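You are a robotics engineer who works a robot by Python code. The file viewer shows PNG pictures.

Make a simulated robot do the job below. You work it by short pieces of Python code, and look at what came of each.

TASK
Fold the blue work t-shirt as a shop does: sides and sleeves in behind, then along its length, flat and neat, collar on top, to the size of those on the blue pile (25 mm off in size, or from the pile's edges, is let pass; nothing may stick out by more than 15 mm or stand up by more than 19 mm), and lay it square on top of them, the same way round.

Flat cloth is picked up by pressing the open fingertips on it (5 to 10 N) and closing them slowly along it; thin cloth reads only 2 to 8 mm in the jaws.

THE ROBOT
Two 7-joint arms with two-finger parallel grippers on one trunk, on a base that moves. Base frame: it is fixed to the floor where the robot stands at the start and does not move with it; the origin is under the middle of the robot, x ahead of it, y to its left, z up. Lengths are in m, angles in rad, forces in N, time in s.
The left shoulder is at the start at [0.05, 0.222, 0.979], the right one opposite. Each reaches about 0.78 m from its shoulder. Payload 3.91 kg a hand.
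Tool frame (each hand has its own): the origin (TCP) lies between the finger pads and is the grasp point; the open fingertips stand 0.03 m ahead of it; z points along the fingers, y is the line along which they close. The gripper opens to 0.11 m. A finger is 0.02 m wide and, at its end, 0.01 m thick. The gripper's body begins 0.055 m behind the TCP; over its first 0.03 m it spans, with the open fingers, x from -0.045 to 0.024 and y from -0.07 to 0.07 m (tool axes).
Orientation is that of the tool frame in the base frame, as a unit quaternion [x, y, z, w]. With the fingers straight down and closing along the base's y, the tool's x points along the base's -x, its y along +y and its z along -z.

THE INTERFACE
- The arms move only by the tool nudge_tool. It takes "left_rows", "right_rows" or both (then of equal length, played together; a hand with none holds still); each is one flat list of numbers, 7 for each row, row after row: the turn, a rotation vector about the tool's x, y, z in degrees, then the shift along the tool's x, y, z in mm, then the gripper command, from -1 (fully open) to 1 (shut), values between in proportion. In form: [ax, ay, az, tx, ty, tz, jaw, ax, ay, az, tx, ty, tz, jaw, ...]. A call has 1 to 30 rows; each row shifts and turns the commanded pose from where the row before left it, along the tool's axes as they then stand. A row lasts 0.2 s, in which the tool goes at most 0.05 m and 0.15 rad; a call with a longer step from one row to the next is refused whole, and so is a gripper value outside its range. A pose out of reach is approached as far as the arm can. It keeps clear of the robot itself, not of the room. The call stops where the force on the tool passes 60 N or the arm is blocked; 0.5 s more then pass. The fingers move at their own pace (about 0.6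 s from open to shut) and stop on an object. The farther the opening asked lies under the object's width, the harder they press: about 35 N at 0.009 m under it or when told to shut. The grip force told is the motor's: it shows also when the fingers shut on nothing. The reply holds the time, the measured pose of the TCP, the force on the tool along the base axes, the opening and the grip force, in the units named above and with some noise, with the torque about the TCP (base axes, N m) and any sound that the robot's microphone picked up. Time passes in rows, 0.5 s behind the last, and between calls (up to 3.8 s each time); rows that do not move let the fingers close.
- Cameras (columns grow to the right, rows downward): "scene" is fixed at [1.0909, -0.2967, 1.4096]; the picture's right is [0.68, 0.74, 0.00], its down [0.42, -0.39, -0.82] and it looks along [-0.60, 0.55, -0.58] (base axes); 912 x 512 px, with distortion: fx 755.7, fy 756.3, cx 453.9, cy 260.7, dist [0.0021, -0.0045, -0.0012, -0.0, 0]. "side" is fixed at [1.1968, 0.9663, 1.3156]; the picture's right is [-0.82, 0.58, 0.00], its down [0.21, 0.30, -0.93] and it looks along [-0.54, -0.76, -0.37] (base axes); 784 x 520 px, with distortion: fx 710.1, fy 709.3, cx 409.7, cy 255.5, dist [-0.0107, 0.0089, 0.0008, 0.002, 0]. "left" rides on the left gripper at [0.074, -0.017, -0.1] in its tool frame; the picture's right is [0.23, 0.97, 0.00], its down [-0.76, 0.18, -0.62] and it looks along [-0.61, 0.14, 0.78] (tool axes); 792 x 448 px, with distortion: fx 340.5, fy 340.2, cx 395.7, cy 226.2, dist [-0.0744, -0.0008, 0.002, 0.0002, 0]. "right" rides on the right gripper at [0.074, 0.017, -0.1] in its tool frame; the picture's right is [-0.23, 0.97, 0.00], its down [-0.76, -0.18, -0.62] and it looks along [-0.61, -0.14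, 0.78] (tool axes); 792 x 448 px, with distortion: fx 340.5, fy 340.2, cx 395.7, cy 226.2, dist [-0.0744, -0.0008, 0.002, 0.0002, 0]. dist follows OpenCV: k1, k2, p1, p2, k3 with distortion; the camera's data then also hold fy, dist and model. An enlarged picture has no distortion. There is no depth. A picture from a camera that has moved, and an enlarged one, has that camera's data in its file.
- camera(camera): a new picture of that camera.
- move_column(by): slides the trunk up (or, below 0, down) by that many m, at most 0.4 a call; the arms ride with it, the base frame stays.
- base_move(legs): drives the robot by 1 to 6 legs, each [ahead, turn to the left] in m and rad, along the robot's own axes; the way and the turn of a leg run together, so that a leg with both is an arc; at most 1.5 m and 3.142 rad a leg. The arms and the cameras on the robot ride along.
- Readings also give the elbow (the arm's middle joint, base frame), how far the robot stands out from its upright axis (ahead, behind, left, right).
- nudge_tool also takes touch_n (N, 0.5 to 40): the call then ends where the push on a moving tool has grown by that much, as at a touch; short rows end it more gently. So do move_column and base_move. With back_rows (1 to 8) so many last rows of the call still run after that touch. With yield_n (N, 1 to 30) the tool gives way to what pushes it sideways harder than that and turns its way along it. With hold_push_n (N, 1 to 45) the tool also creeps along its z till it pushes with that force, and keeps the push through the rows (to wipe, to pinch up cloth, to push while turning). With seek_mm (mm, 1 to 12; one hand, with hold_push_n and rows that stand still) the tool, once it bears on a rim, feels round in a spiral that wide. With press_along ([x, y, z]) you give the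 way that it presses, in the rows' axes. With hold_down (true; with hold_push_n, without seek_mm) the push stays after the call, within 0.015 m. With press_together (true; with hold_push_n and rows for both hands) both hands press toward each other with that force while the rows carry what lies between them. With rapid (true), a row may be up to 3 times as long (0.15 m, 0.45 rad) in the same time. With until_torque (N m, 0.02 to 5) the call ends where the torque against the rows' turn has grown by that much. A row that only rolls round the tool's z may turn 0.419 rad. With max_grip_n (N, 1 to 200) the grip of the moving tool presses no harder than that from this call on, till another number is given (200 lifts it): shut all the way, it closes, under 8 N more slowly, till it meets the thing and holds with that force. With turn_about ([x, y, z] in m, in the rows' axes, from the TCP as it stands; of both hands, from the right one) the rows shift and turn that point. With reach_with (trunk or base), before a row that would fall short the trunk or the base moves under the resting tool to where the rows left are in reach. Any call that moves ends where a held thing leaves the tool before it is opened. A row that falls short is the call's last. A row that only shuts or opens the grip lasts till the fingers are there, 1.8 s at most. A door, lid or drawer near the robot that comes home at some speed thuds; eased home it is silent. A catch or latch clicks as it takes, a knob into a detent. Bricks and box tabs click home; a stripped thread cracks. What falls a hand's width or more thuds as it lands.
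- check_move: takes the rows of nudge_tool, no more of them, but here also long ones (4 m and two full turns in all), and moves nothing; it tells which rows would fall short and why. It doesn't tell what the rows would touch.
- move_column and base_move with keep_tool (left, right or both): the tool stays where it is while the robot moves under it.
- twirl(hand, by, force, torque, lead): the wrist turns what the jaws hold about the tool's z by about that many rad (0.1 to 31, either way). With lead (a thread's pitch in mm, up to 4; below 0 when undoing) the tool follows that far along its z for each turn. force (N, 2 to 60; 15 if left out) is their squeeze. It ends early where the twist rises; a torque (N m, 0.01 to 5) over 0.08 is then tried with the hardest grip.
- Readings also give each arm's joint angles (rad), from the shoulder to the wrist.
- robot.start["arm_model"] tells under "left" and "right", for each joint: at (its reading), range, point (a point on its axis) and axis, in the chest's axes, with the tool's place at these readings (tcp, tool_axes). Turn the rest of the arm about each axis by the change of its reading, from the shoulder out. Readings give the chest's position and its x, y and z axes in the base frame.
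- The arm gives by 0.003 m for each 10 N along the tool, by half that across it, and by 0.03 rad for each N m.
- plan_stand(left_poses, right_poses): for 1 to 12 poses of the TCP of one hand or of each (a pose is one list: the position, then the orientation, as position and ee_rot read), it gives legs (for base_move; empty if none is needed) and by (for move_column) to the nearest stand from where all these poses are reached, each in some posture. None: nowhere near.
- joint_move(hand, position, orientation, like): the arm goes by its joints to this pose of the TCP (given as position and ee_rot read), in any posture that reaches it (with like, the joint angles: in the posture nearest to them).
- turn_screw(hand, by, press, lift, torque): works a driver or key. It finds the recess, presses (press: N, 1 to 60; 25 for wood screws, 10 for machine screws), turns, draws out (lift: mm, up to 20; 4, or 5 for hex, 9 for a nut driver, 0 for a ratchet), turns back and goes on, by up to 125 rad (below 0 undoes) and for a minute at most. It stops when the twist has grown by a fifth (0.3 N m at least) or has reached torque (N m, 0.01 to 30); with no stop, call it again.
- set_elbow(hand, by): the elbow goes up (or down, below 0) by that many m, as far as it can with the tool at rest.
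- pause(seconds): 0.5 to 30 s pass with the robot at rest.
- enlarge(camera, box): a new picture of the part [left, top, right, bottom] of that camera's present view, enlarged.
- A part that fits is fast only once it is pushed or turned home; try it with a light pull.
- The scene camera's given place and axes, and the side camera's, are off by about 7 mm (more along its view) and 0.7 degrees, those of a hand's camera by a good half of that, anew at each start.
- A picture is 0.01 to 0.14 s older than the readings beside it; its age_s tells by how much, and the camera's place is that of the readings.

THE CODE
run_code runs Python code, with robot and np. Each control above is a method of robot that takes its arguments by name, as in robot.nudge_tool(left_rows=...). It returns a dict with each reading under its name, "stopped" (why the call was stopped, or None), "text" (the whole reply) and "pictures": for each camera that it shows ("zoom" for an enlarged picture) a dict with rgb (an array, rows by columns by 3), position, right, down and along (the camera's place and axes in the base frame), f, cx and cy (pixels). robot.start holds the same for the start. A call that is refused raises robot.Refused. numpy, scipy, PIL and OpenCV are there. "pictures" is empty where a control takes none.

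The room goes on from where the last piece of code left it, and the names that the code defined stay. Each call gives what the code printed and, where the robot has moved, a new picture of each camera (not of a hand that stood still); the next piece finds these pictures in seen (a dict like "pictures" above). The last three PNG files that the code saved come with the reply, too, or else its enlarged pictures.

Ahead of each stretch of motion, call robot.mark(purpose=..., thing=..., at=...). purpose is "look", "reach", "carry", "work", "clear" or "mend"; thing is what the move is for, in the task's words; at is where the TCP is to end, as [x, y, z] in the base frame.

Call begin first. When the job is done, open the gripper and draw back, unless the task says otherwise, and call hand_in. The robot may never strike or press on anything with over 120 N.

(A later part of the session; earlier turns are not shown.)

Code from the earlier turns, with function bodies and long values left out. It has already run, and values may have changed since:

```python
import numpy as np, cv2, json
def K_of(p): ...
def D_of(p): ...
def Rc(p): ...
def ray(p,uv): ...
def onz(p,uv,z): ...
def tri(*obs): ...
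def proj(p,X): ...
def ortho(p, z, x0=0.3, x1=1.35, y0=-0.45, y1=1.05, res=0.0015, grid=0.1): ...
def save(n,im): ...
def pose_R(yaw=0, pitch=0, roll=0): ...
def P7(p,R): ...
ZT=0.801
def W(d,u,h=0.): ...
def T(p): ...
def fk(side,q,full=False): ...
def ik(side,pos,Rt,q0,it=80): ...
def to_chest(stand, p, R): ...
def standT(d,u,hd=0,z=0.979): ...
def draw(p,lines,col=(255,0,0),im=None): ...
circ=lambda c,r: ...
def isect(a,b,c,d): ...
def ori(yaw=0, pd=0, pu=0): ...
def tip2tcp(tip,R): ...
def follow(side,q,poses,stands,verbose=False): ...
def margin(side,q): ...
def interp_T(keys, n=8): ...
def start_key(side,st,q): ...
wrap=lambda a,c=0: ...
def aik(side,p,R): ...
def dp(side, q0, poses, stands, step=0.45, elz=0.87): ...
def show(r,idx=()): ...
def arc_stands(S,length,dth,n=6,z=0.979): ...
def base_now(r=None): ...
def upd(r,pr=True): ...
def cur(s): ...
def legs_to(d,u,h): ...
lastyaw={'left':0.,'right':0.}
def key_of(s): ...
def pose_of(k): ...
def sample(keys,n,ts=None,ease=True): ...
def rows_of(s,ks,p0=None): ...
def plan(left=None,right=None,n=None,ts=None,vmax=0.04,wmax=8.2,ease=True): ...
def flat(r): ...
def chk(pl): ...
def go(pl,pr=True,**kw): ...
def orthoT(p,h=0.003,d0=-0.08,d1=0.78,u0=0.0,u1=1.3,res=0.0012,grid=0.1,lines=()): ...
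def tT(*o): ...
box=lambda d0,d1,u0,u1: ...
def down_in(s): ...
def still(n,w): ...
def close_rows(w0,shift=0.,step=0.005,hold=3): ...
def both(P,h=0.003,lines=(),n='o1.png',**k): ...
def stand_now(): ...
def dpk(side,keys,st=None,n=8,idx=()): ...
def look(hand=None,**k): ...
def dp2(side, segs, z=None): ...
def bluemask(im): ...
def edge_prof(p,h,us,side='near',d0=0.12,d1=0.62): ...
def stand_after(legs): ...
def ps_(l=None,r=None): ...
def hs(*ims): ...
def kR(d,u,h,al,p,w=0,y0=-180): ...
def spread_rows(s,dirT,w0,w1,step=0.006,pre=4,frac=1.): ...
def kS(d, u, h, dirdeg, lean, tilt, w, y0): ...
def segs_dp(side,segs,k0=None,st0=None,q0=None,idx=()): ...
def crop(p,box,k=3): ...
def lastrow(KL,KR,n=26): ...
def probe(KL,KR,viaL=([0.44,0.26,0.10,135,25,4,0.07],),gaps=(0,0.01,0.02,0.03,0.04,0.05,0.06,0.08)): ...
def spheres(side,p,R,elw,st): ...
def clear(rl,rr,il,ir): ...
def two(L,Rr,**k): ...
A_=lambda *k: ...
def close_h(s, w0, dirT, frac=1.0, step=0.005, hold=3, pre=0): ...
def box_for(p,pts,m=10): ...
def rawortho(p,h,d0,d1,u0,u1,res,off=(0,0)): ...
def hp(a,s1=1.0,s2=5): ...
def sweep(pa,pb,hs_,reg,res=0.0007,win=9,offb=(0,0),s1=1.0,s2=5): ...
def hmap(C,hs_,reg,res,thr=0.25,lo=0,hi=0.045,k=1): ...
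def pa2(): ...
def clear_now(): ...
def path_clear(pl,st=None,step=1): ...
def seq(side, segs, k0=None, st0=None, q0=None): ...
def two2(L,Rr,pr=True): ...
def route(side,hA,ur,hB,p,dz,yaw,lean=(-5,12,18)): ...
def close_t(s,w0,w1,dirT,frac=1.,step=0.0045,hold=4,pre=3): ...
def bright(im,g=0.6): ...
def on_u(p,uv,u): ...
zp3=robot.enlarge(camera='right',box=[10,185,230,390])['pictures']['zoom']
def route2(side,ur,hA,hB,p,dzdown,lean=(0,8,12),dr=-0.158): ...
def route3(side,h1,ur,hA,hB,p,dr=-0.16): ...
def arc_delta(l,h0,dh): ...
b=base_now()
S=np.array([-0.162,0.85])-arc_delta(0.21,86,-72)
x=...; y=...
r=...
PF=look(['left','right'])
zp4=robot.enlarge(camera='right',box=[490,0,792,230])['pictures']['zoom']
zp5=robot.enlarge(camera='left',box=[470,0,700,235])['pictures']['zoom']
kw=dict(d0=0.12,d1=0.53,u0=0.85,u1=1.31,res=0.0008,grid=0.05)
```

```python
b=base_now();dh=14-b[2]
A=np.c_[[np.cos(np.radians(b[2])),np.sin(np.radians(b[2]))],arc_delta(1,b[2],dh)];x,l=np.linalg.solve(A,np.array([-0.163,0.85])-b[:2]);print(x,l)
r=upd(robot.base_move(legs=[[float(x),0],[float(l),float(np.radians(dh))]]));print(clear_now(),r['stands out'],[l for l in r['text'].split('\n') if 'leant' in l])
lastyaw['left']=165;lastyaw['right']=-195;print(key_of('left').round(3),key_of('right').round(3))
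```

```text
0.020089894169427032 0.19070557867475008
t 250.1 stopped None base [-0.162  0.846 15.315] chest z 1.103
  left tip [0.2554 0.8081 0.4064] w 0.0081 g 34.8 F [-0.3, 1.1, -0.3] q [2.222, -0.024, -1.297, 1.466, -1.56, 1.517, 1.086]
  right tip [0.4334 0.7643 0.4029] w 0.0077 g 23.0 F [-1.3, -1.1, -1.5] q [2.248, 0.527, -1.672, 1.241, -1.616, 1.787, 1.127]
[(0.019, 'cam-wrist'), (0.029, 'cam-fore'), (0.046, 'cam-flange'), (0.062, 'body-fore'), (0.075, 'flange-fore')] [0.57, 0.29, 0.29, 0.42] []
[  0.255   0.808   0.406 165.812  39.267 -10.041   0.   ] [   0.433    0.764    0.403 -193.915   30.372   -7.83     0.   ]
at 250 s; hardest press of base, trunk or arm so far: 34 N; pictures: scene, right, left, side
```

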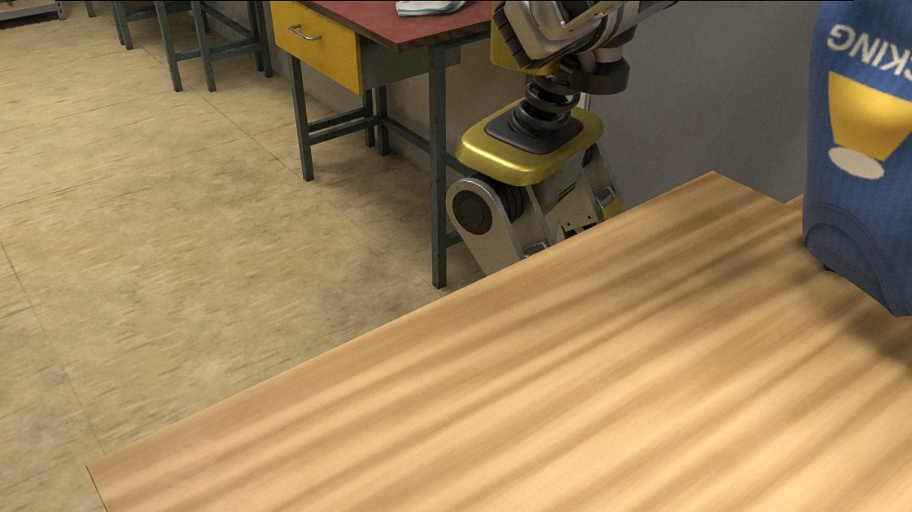

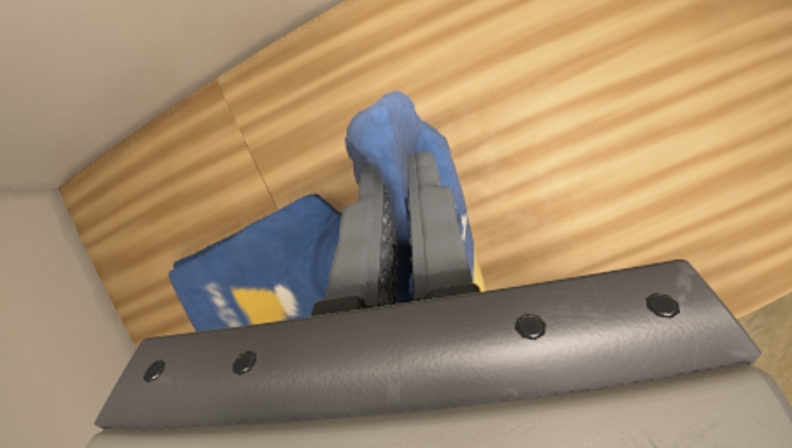

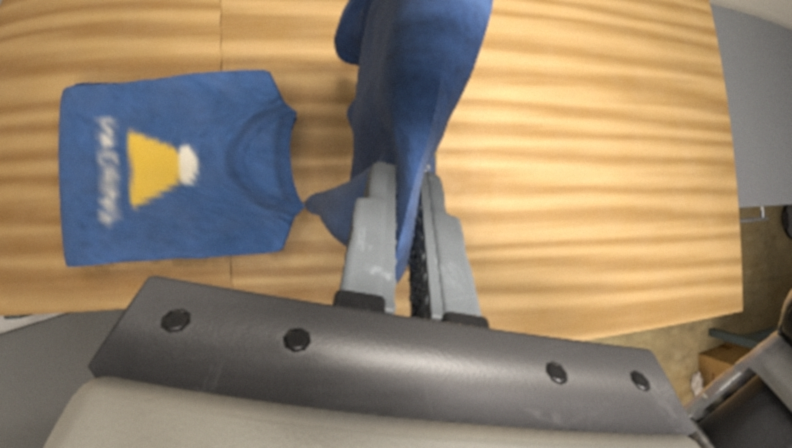

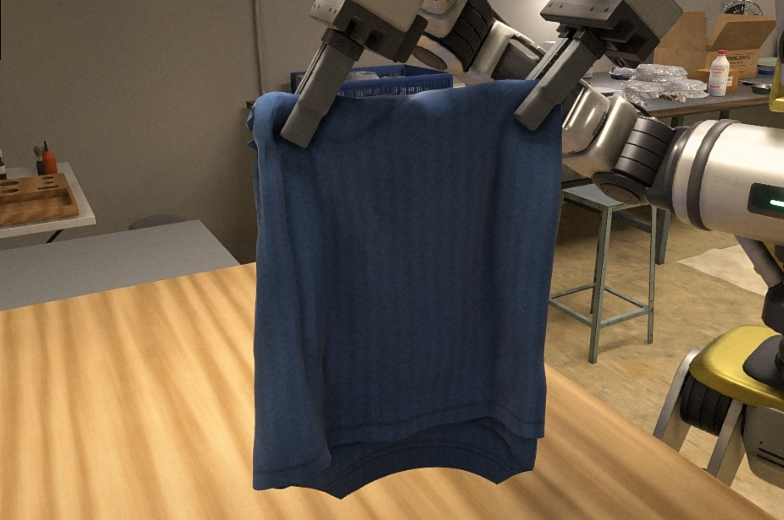

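```python
PG=look(['left','right']);S_,D_=PG['scene'],PG['side']
zs10=robot.enlarge(camera='scene',box=[770,190,912,330])['pictures']['zoom'];zd10=robot.enlarge(camera='side',box=[230,360,570,520])['pictures']['zoom']
save('a.png',bright(zs10['rgb'],0.7));save('b.png',bright(zd10['rgb'],0.6))
print('far neck',tT((S_,(897,316)),(D_,(341,498))),'near neck',tT((S_,(805,246)),(D_,(497,484)),(PG['left'],(305,205))))
def on_plane(p,uv,off=0.):
    # vertical plane through the two grips
    a=key_of('left')[:2];b=key_of('right')[:2];n=np.array([-(b-a)[1],(b-a)[0]]);n/=np.linalg.norm(n)
    o,d=ray(p,uv);o2=T(o);d2=T(o+d)-o2;t=((a-o2[:2])@n+off)/(d2[:2]@n);return (o2+d2*t).round(3)
for n,uv in(('near shoulder',(534,470)),('far shoulder',(254,489)),('hem near',(544,438)),('hem far',(254,485)),('hem far2',(330,460)),('hem mid',(420,428)),('top near',(525,80)),('top far',(310,95)),('top mid',(400,97)),('edge near top',(563,125)),('edge far top',(252,125)),('edge near mid',(552,280)),('edge far mid',(256,300))): print(n,on_plane(D_,uv,0),on_plane(D_,uv,0.025))
zl10=robot.enlarge(camera='left',box=[40,50,330,280])['pictures']['zoom']
save('c.png',orthoT(zl10,0.033,d0=0.12,d1=0.53,u0=0.8,u1=1.31,res=0.0007,grid=0.05))
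```

```text
far neck (array([0.4099, 0.7809, 0.0726]), [0.0014, 0.0014]) near neck (array([0.272 , 0.8568, 0.0711]), [0.0204, 0.0191, 0.0276])
near shoulder [0.216 0.818 0.052] [0.235 0.839 0.074]
far shoulder [0.482 0.752 0.091] [0.488 0.777 0.111]
hem near [0.208 0.82  0.089] [0.228 0.841 0.109]
hem far [0.482 0.752 0.095] [0.488 0.777 0.115]
hem far2 [0.415 0.769 0.107] [0.425 0.792 0.127]
hem mid [0.333 0.789 0.125] [0.346 0.811 0.144]
top near [0.25  0.809 0.437] [0.267 0.831 0.441]
top far [0.416 0.768 0.433] [0.426 0.792 0.437]
top mid [0.35  0.785 0.429] [0.362 0.807 0.433]
edge near top [0.215 0.818 0.4  ] [0.234 0.839 0.405]
edge far top [0.459 0.758 0.413] [0.466 0.782 0.418]
edge near mid [0.213 0.818 0.26 ] [0.232 0.839 0.272]
edge far mid [0.466 0.756 0.274] [0.473 0.78  0.285]
at 252 s; hardest press of base, trunk or arm so far: 34 N; pictures: a.png, b.png, c.png
```

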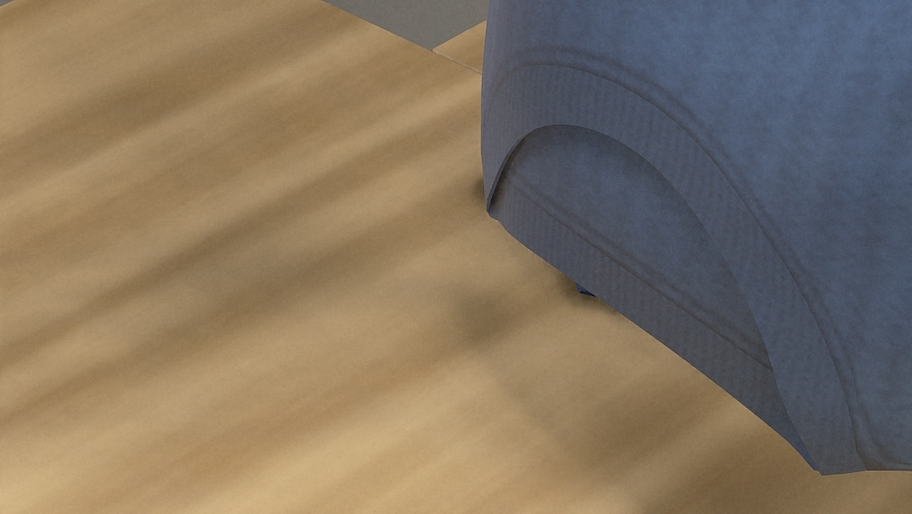

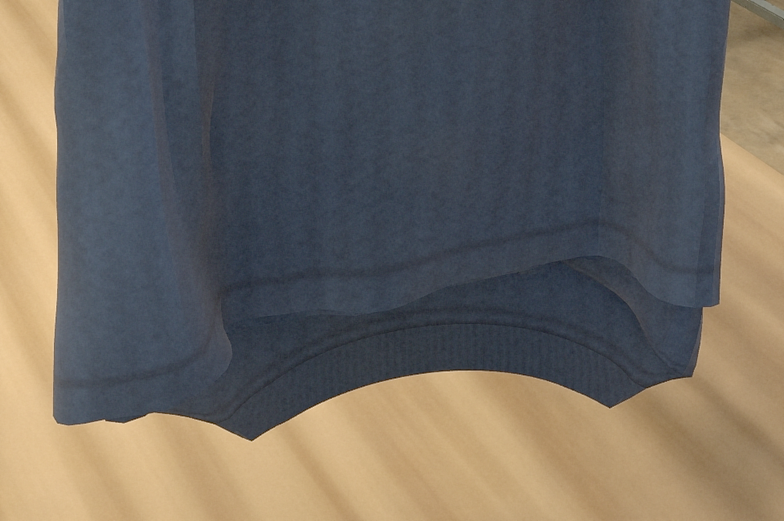

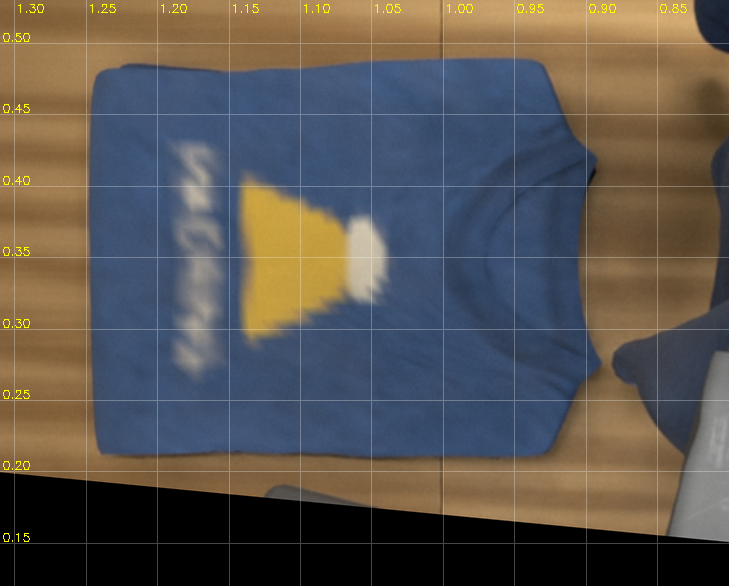

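```python
def both_keys(pts,dl=0.258,dr=0.442,du=-0.004,dh=-0.003):
    L=[[dl,u,h,180,pl_,pu,0] for u,h,pl_,pr_,pu in pts];Rr=[[dr,u+du,h+dh,-180,pr_,pu,0] for u,h,pl_,pr_,pu in pts];return L,Rr
L,Rr=both_keys([(0.785,0.35,41,32,-5),(0.81,0.322,41,32,-3),(0.87,0.306,41,32,-1),(0.93,0.303,41,32,2)])
pl=plan(left=L,right=Rr,ts=[0,0.33,0.52,0.77,1],n=19);t=chk(pl);c=path_clear(pl);print(c)
if 'every row' in t and c[-1][0]>0.012:
    robot.mark(purpose='carry',thing='folded blue t-shirt onto the blue pile',at=[float(v) for v in pose_of([0.442,1.215,0.06,-180,28,3])[0]])
    r=go(pl);print(clear_now(),[l for l in r['text'].split('\n') if 'leant' in l])
    z=robot.enlarge(camera='scene',box=[740,170,912,340])['pictures']['zoom'];save('a.png',bright(z['rgb'],0.75))
```

```text
check 19 every row is in reach
('margins', 0.31, 0.46, 'D', np.float64(0.459), np.float64(0.504), [0.019, 0.018, 0.018, 0.019, 0.019, 0.019, 0.019, 0.019, 0.019, 0.02, 0.02, 0.02, 0.02, 0.02, 0.02, 0.02, 0.02, 0.02, 0.021], (0.018, 'cam-wrist'))
t 256.2 stopped None base [-0.162  0.846 15.315] chest z 1.103
  left tip [0.2582 0.9299 0.3025] w 0.0081 g 34.0 F [-1.1, -0.2, 0.3] q [2.108, 0.284, -1.501, 1.922, -1.716, 1.501, 1.412]
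  right tip [0.4422 0.9265 0.3   ] w 0.0077 g 22.6 F [-1.8, -2.0, -1.6] q [2.014, 0.262, -1.651, 1.199, -1.695, 1.525, 1.19]
[(0.019, 'cam-wrist'), (0.03, 'cam-fore'), (0.046, 'cam-flange'), (0.071, 'body-fore'), (0.076, 'flange-fore')] []
at 256 s; hardest press of base, trunk or arm so far: 34 N; pictures: scene, right, left, side, a.png
```

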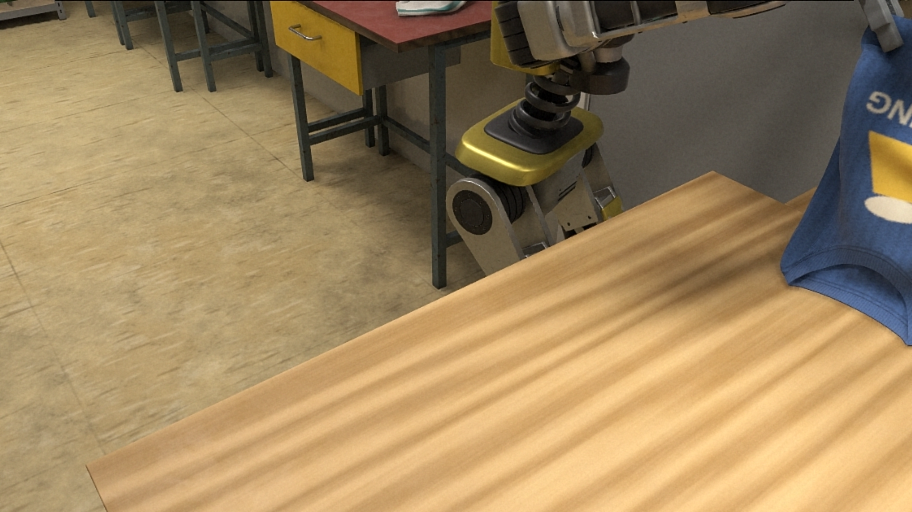

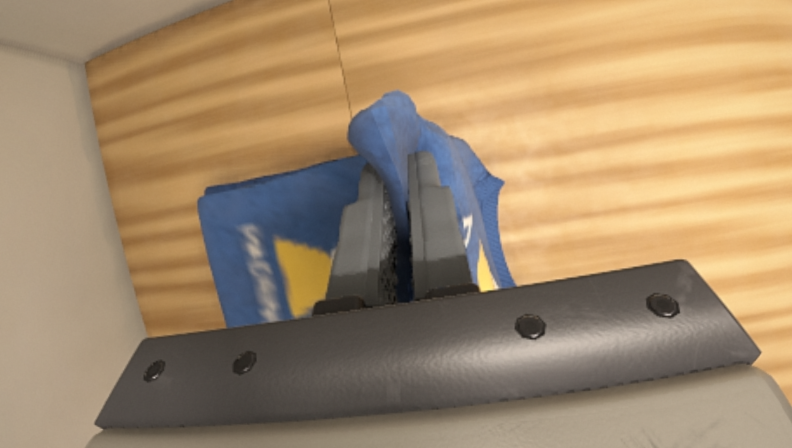

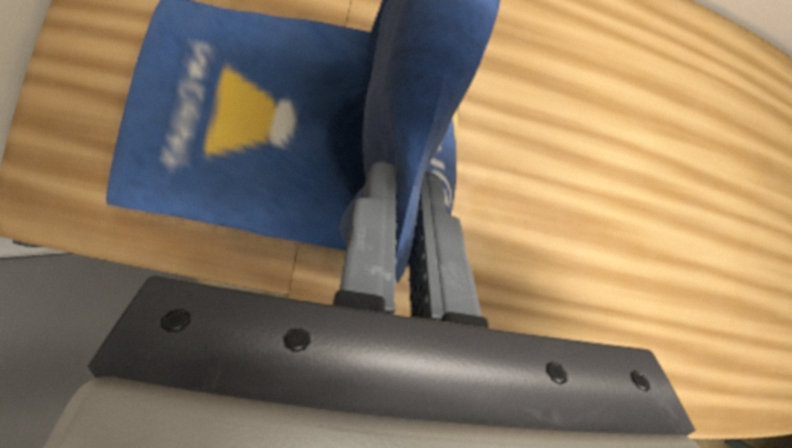

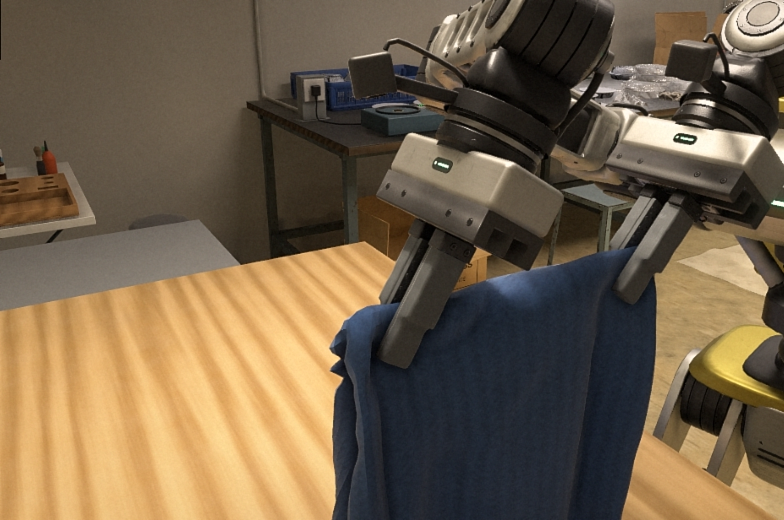

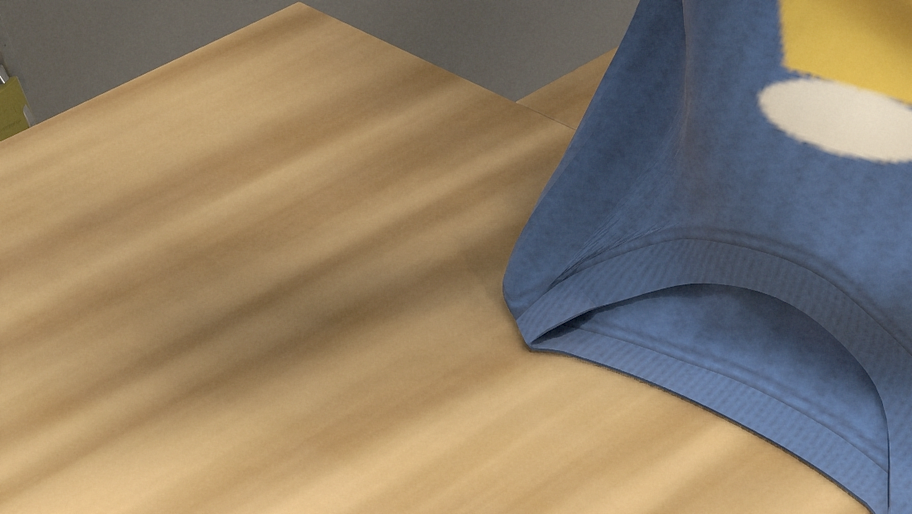

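```python
print('neck tips',T(onz(seen['scene'],(791,285),ZT+0.003)).round(3),T(onz(seen['scene'],(908,345),ZT+0.003)).round(3),T(onz(seen['right'],(503,182),ZT+0.003)).round(3))
bF=np.array([-0.282,0.694,84.528])
def rel(t,b): a=np.radians(b[2]);v=t[:2]-b[:2];return np.array([v@[np.cos(a),np.sin(a)],v@[-np.sin(a),np.cos(a)],t[2]+ZT]).round(3)
for n,a_,b__ in(('hip disc',(469,246),(610,376)),('cover front right',(497,190),(668,357)),('cover rear right',(415,208),(610,315))):
    t,e=tT((PF['scene'],a_),(PF['side'],b__));print(n,t,e,rel(t,bF))
PH=look(['left','right'])
zl11=robot.enlarge(camera='left',box=[250,0,470,260])['pictures']['zoom'];save('a.png',bright(zl11['rgb'],0.6))
zr11=robot.enlarge(camera='right',box=[330,80,550,310])['pictures']['zoom'];save('b.png',bright(zr11['rgb'],0.8))
```

```text
neck tips [0.262 0.836 0.003] [0.415 0.841 0.003] [0.422 0.837 0.003]
hip disc [-0.1228  0.5972 -0.0512] [0.0061, 0.0061] [-0.081 -0.168  0.75 ]
cover front right [-0.1506  0.6731  0.0104] [0.0046, 0.0046] [-0.008 -0.133  0.811]
cover rear right [-0.1754  0.5347  0.0138] [0.0068, 0.0068] [-0.148 -0.121  0.815]
at 258 s; hardest press of base, trunk or arm so far: 34 N; pictures: a.png, b.png
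```

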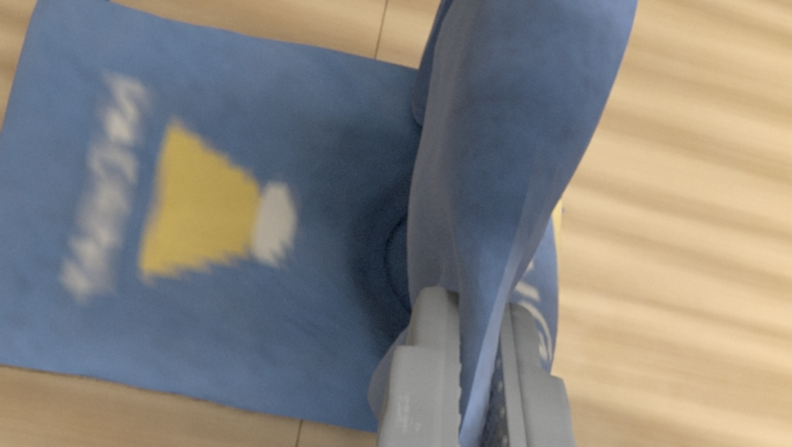

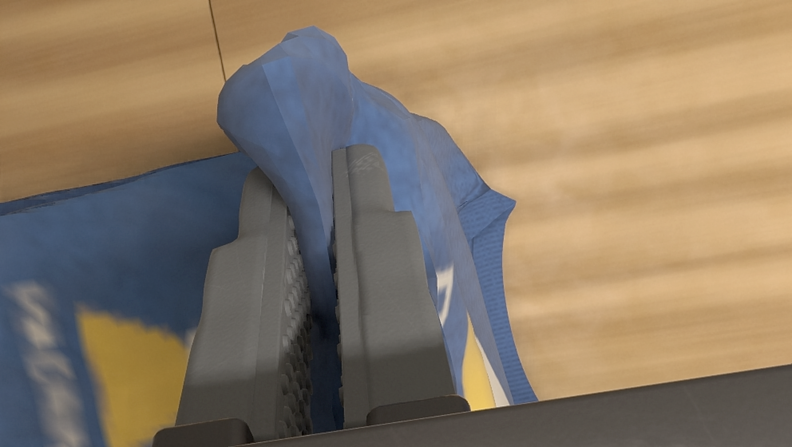

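```python
L,Rr=both_keys([(0.975,0.29,41,32,5),(1.015,0.255,41,32,8),(1.05,0.222,41,32,10)],dl=0.261,dr=0.445)
pl=plan(left=L,right=Rr,n=9);t=chk(pl);c=path_clear(pl);print(c)
for z in(1.103,1.04,1.0):
    st=list(stand_now());st[3]=z
    print(z,[ (round(aik(s,*to_chest(st,*pose_of(k)))[3],3),aik(s,*to_chest(st,*pose_of(k)))[1].max(initial=-1).round(2)) for s,k in(('left',L[-1]),('right',Rr[-1]))])
if 'every row' in t and c[-1][0]>0.012:
    r=go(pl);print(clear_now(),[l for l in r['text'].split('\n') if 'leant' in l])
    z=robot.enlarge(camera='scene',box=[740,150,912,320])['pictures']['zoom'];save('a.png',bright(z['rgb'],0.75))
```

```text
check 9 every row is in reach
('margins', 0.34, 0.38, 'D', np.float64(0.361), np.float64(0.539), [0.02, 0.021, 0.021, 0.022, 0.022, 0.022, 0.022, 0.022, 0.023], (0.02, 'cam-wrist'))
1.103 [(np.float64(0.307), np.float64(0.34)), (np.float64(0.539), np.float64(0.38))]
1.04 [(np.float64(0.33), np.float64(0.43)), (np.float64(0.555), np.float64(0.33))]
1.0 [(np.float64(0.349), np.float64(0.51)), (np.float64(0.568), np.float64(0.26))]
t 259.8 stopped None base [-0.162  0.846 15.315] chest z 1.103
  left tip [0.2606 1.0501 0.2226] w 0.0081 g 34.9 F [-2.9, -0.1, 0.9] q [2.004, 0.593, -1.705, 2.166, -1.958, 1.449, 1.351]
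  right tip [0.4438 1.0461 0.2195] w 0.0077 g 22.7 F [-0.1, -1.4, -1.2] q [1.831, -0.012, -1.667, 0.948, -1.777, 1.293, 1.274]
[(0.023, 'cam-wrist'), (0.036, 'cam-fore'), (0.049, 'cam-flange'), (0.08, 'flange-wrist'), (0.085, 'flange-fore')] []
at 260 s; hardest press of base, trunk or arm so far: 34 N; pictures: scene, right, left, side, a.png
```

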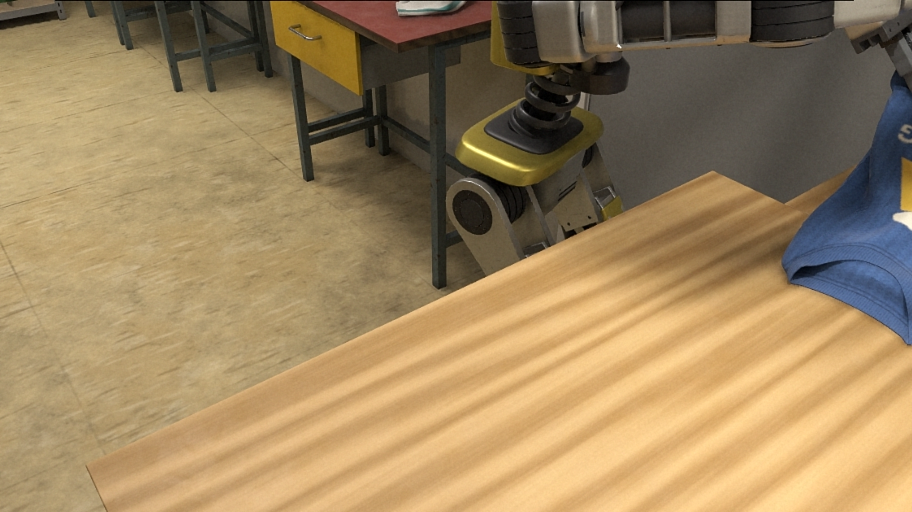

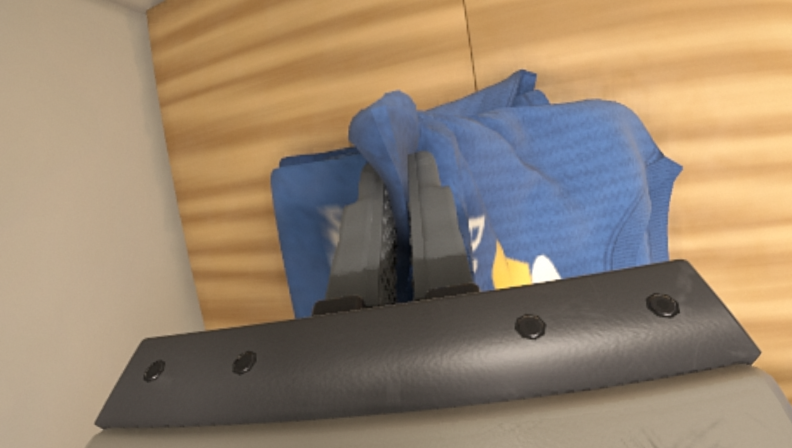

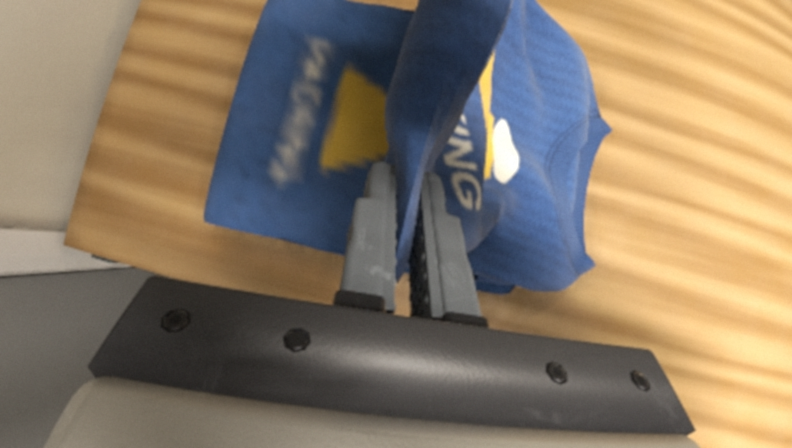

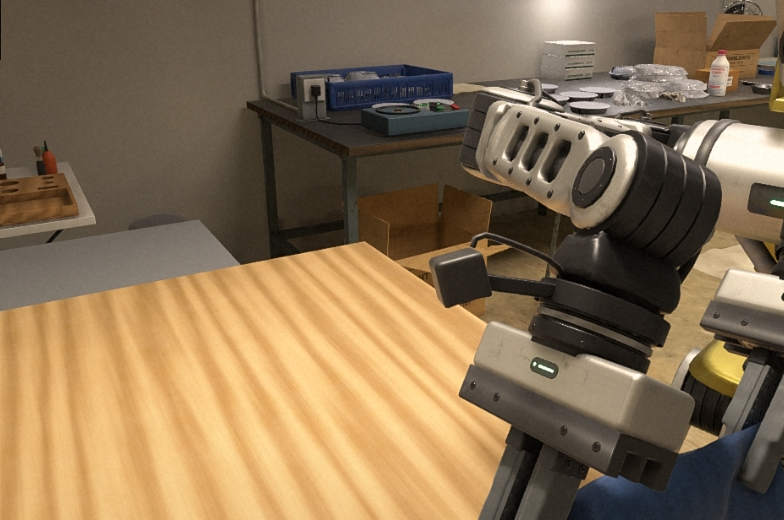

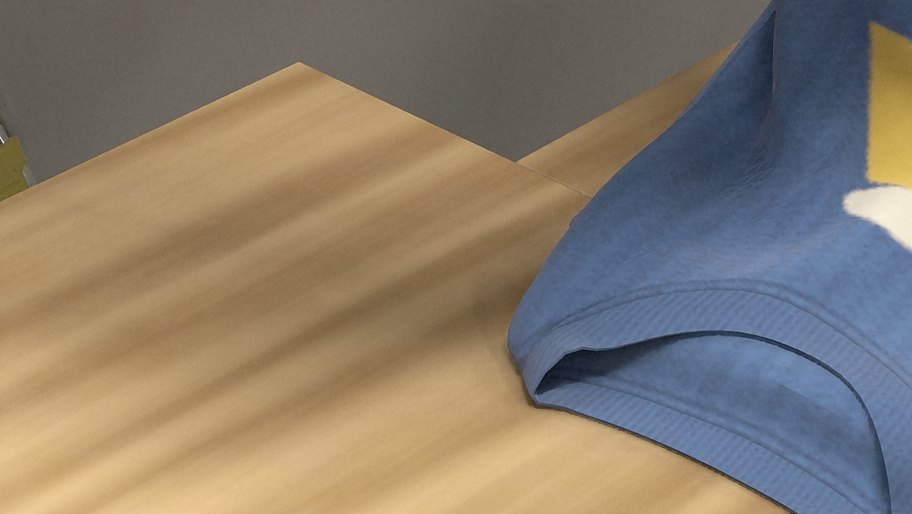

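```python
PI=look(['left','right'])
zr12=robot.enlarge(camera='right',box=[400,50,700,270])['pictures']['zoom'];save('b.png',bright(zr12['rgb'],0.8))
zl12=robot.enlarge(camera='left',box=[380,0,640,320])['pictures']['zoom'];save('c.png',bright(zl12['rgb'],0.8))
kw=dict(d0=0.16,d1=0.56,u0=0.8,u1=1.3,res=0.0007,grid=0.05)
save('a.png',np.hstack([orthoT(PI['right'],0.04,**kw),orthoT(PI['left'],0.04,**kw)]));print(T(PI['right']['position']),T(PI['left']['position']))
```

```text
[0.43819462 1.00465282 0.3639    ] [0.22901368 1.04282226 0.37      ]
at 260 s; hardest press of base, trunk or arm so far: 34 N; pictures: b.png, c.png, a.png
```

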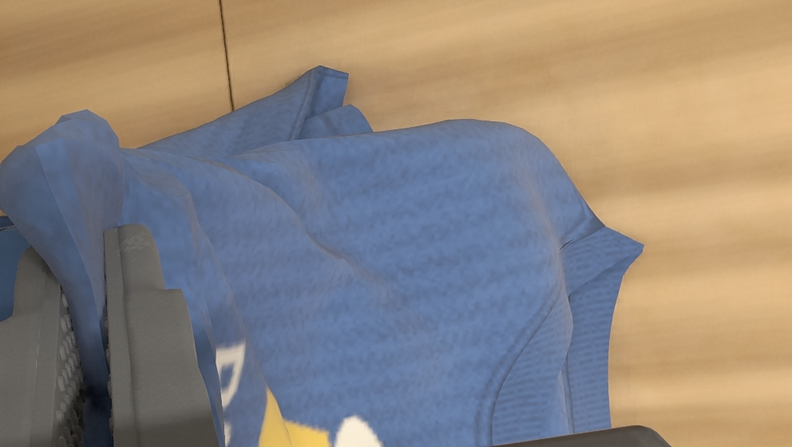

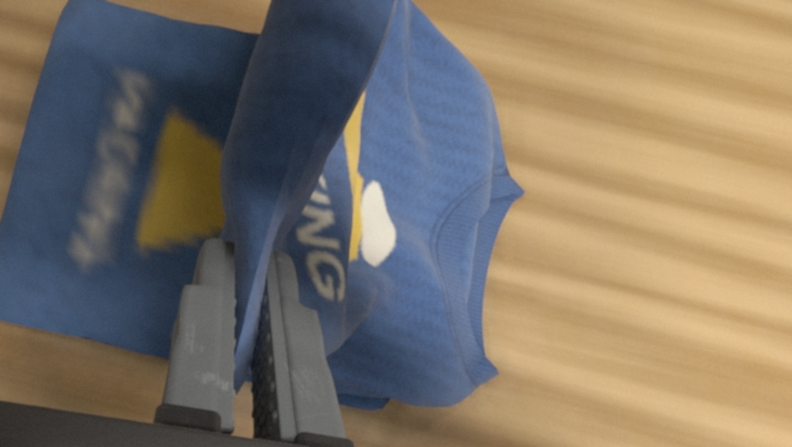

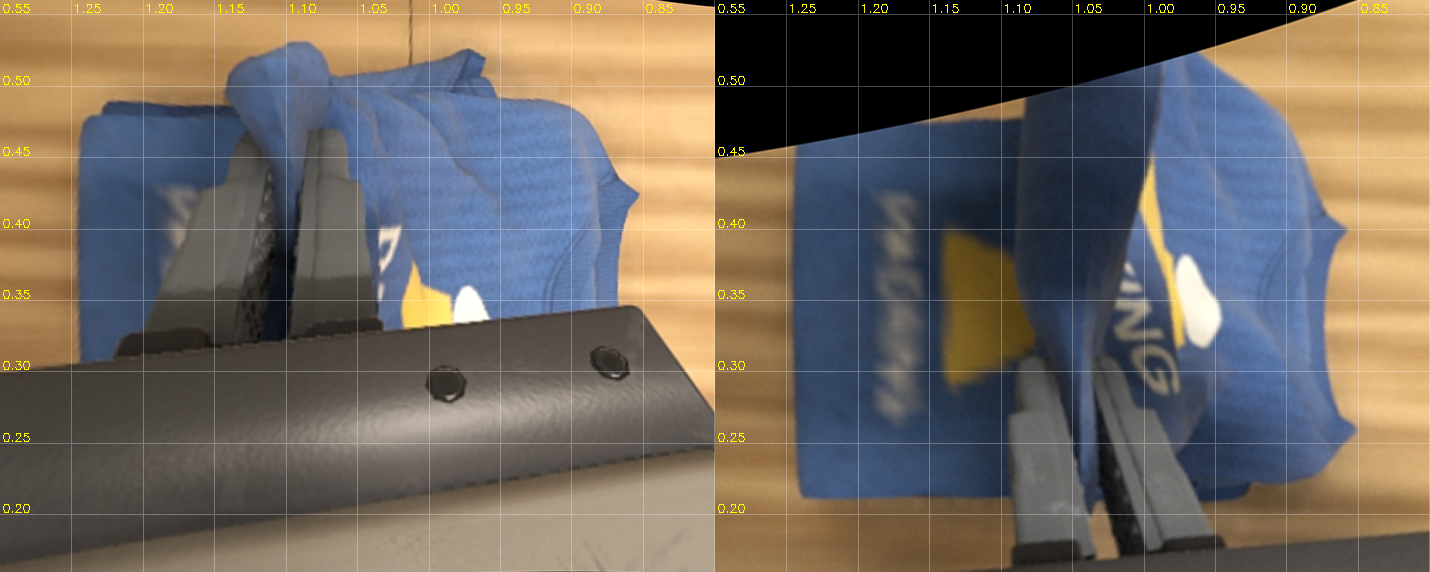

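```python
L,Rr=both_keys([(0.985,0.295,41,32,6),(0.89,0.355,41,32,1),(0.80,0.362,41,32,-3),(0.745,0.352,41,32,-6)],dl=0.253,dr=0.437)
pl=plan(left=L,right=Rr,ts=[0,0.27,0.57,0.82,1],n=18);t=chk(pl);c=path_clear(pl);print(c)
if 'every row' in t and c[-1][0]>0.012:
    robot.mark(purpose='mend',thing='hem corner of the blue t-shirt that fell beside the pile',at=[float(v) for v in pose_of(Rr[-1])[0]])
    r=go(pl);print(clear_now(),[l for l in r['text'].split('\n') if 'leant' in l])
    z=robot.enlarge(camera='scene',box=[700,40,912,380])['pictures']['zoom'];save('a.png',bright(z['rgb'],0.75))
    z=robot.enlarge(camera='side',box=[200,130,560,520])['pictures']['zoom'];save('b.png',bright(z['rgb'],0.65))
```

```text
check 18 every row is in reach
('margins', 0.19, 0.48, 'D', np.float64(0.469), np.float64(0.536), [0.022, 0.022, 0.022, 0.022, 0.022, 0.021, 0.021, 0.021, 0.021, 0.02, 0.02, 0.02, 0.02, 0.019, 0.019, 0.019, 0.019, 0.019], (0.019, 'cam-wrist'))
t 264.0 stopped None base [-0.162  0.846 15.315] chest z 1.1031
  left tip [0.2537 0.7452 0.3522] w 0.0081 g 34.6 F [-0.8, -0.3, 1.7] q [2.231, -0.237, -1.4, 1.405, -1.637, 1.473, 1.459]
  right tip [0.438  0.7409 0.3473] w 0.0074 g 21.9 F [-0.2, -0.9, -1.5] q [2.159, 0.705, -1.662, 1.485, -1.684, 1.688, 0.981]
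[(0.018, 'cam-wrist'), (0.022, 'cam-fore'), (0.04, 'body-fore'), (0.046, 'cam-flange'), (0.058, 'flange-fore')] []
at 264 s; hardest press of base, trunk or arm so far: 34 N; pictures: scene, right, left, side, a.png, b.png
```

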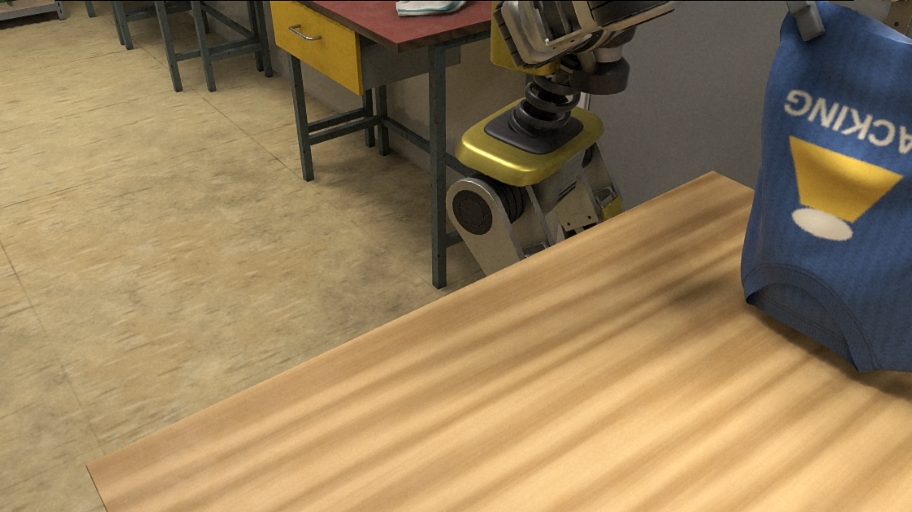

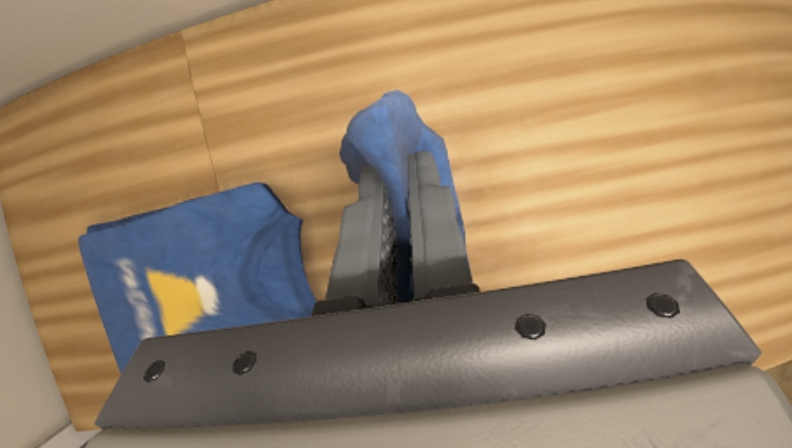

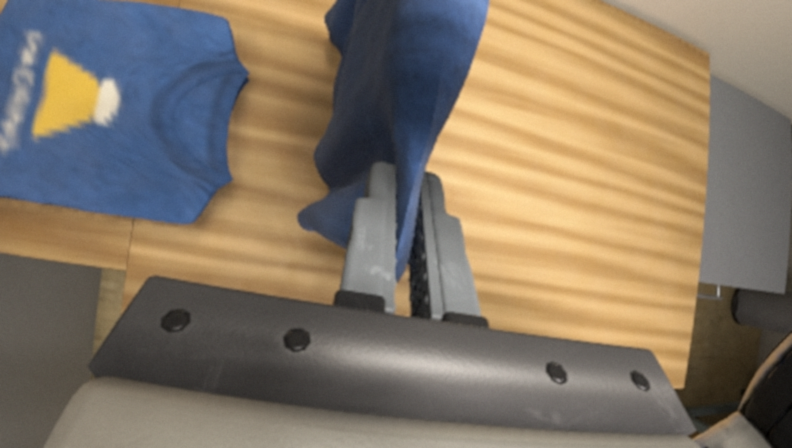

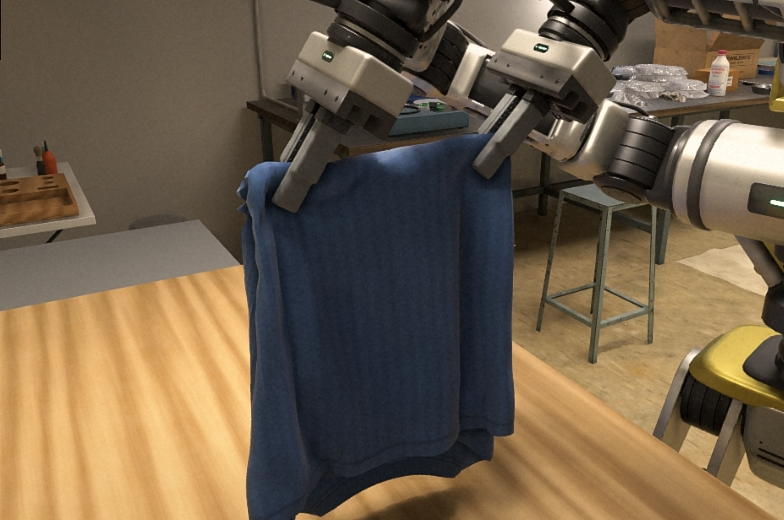

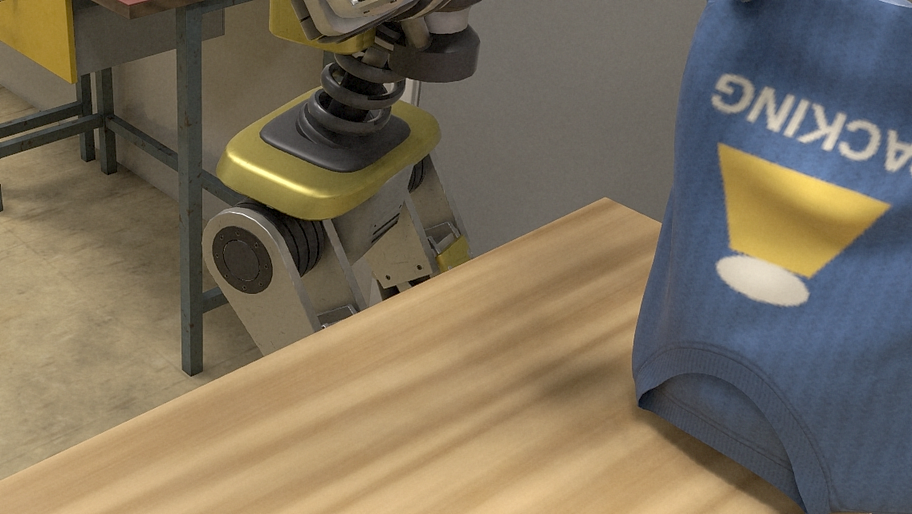

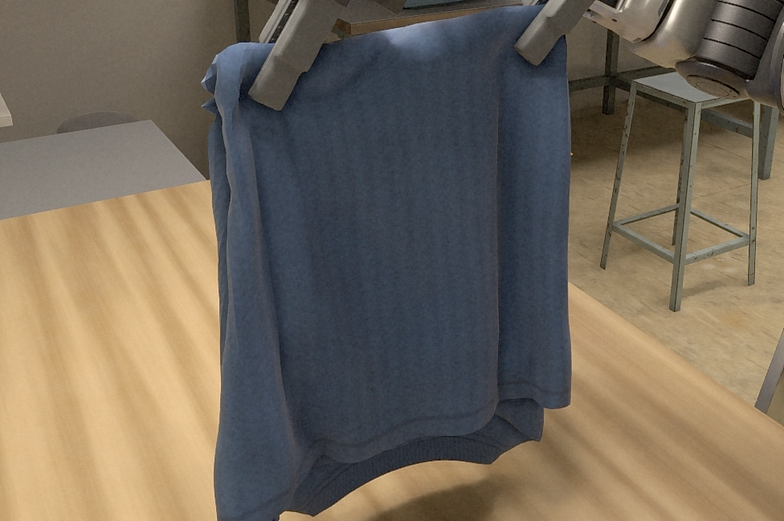

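```python
PJ=look(['left','right'])
zl13=robot.enlarge(camera='left',box=[270,0,470,260])['pictures']['zoom'];zr13=robot.enlarge(camera='right',box=[320,80,480,240])['pictures']['zoom']
save('a.png',hs(bright(zl13['rgb'],0.6),bright(zr13['rgb'],0.7)))
print('near hem corner',tT((PJ['left'],(300,222)),(PJ['side'],(513,434))))
print('flute',tT((PJ['left'],(316,162)),(PJ['side'],(452,447))))
print('far hem corner',tT((PJ['left'],(326,22)),(PJ['right'],(342,160))),tT((PJ['left'],(326,22)),(PJ['side'],(249,519))),tT((PJ['right'],(342,160)),(PJ['side'],(249,519))))
print('necks',tT((PJ['scene'],(748,305)),(PJ['side'],(453,477))),tT((PJ['scene'],(861,372)),(PJ['side'],(319,516))))
```

```text
near hem corner (array([0.2318, 0.7957, 0.0874]), [0.0028, 0.0028])
flute (array([0.3021, 0.789 , 0.0942]), [0.0045, 0.0045])
far hem corner (array([0.483 , 0.804 , 0.0877]), [0.0019, 0.0019]) (array([0.4913, 0.7965, 0.09  ]), [0.0105, 0.0105]) (array([0.4913, 0.801 , 0.1003]), [0.0098, 0.0098])
necks (array([0.2608, 0.7423, 0.0107]), [0.0027, 0.0027]) (array([0.4134, 0.7331, 0.017 ]), [0.0022, 0.0022])
at 265 s; hardest press of base, trunk or arm so far: 34 N; pictures: a.png
```

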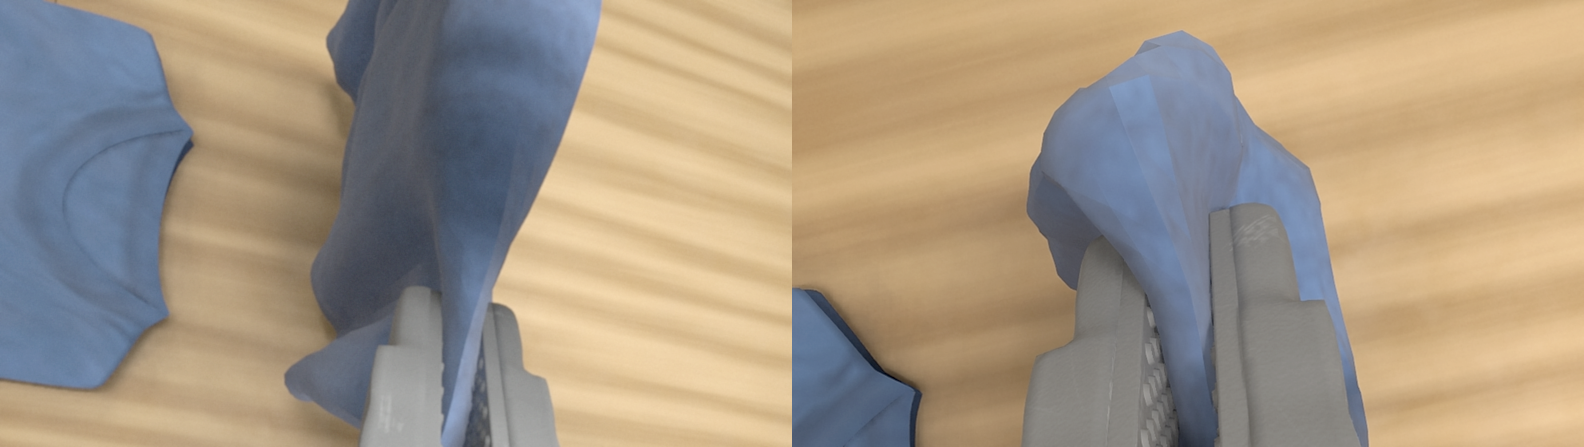

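```python
L,Rr=both_keys([(0.70,0.352,41,32,-14),(0.672,0.342,41,32,-19),(0.70,0.30,41,32,-17),(0.745,0.262,41,32,-12),(0.83,0.25,41,32,-7),(0.875,0.22,41,32,-4)],dl=0.253,dr=0.437)
pl=plan(left=L,right=Rr,ts=[0,0.13,0.26,0.43,0.6,0.83,1],n=24);t=chk(pl);c=path_clear(pl);print(c)
if 'every row' in t and c[-1][0]>0.005:
    robot.mark(purpose='carry',thing='folded blue t-shirt onto the blue pile',at=[float(v) for v in pose_of([0.442,1.215,0.06,-180,28,3])[0]])
    r=go(pl);print(clear_now(),[l for l in r['text'].split('\n') if 'leant' in l])
    PK=look(['left','right'])
    z=robot.enlarge(camera='scene',box=[640,200,912,440])['pictures']['zoom'];save('b.png',bright(z['rgb'],0.75))
    kw=dict(d0=0.16,d1=0.56,u0=0.6,u1=1.05,res=0.0008,grid=0.05)
    save('a.png',np.hstack([orthoT(PK[c_],0.01,**kw) for c_ in('right','left','scene')]))
```

```text
check 24 every row is in reach
('margins', 0.09, 0.41, 'D', np.float64(0.481), np.float64(0.457), [0.018, 0.018, 0.016, 0.014, 0.012, 0.01, 0.009, 0.01, 0.013, 0.016, 0.017, 0.017, 0.018, 0.018, 0.018, 0.018, 0.018, 0.019, 0.019, 0.019, 0.019, 0.019, 0.019, 0.019], (0.009, 'cam-fore'))
t 270.6 stopped None base [-0.162  0.846 15.315] chest z 1.1027
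  left tip [0.2519 0.8745 0.2192] w 0.0081 g 34.5 F [-2.1, -0.6, 0.5] q [2.065, 0.155, -1.686, 2.004, -1.874, 1.288, 1.702]
  right tip [0.4362 0.8708 0.2167] w 0.0074 g 22.6 F [-0.3, -1.4, -2.1] q [1.915, 0.433, -1.731, 1.485, -1.817, 1.506, 1.302]
[(0.02, 'cam-wrist'), (0.033, 'cam-fore'), (0.047, 'cam-flange'), (0.081, 'flange-wrist'), (0.084, 'body-fore')] []
at 271 s; hardest press of base, trunk or arm so far: 34 N; pictures: scene, right, left, side, b.png, a.png
```

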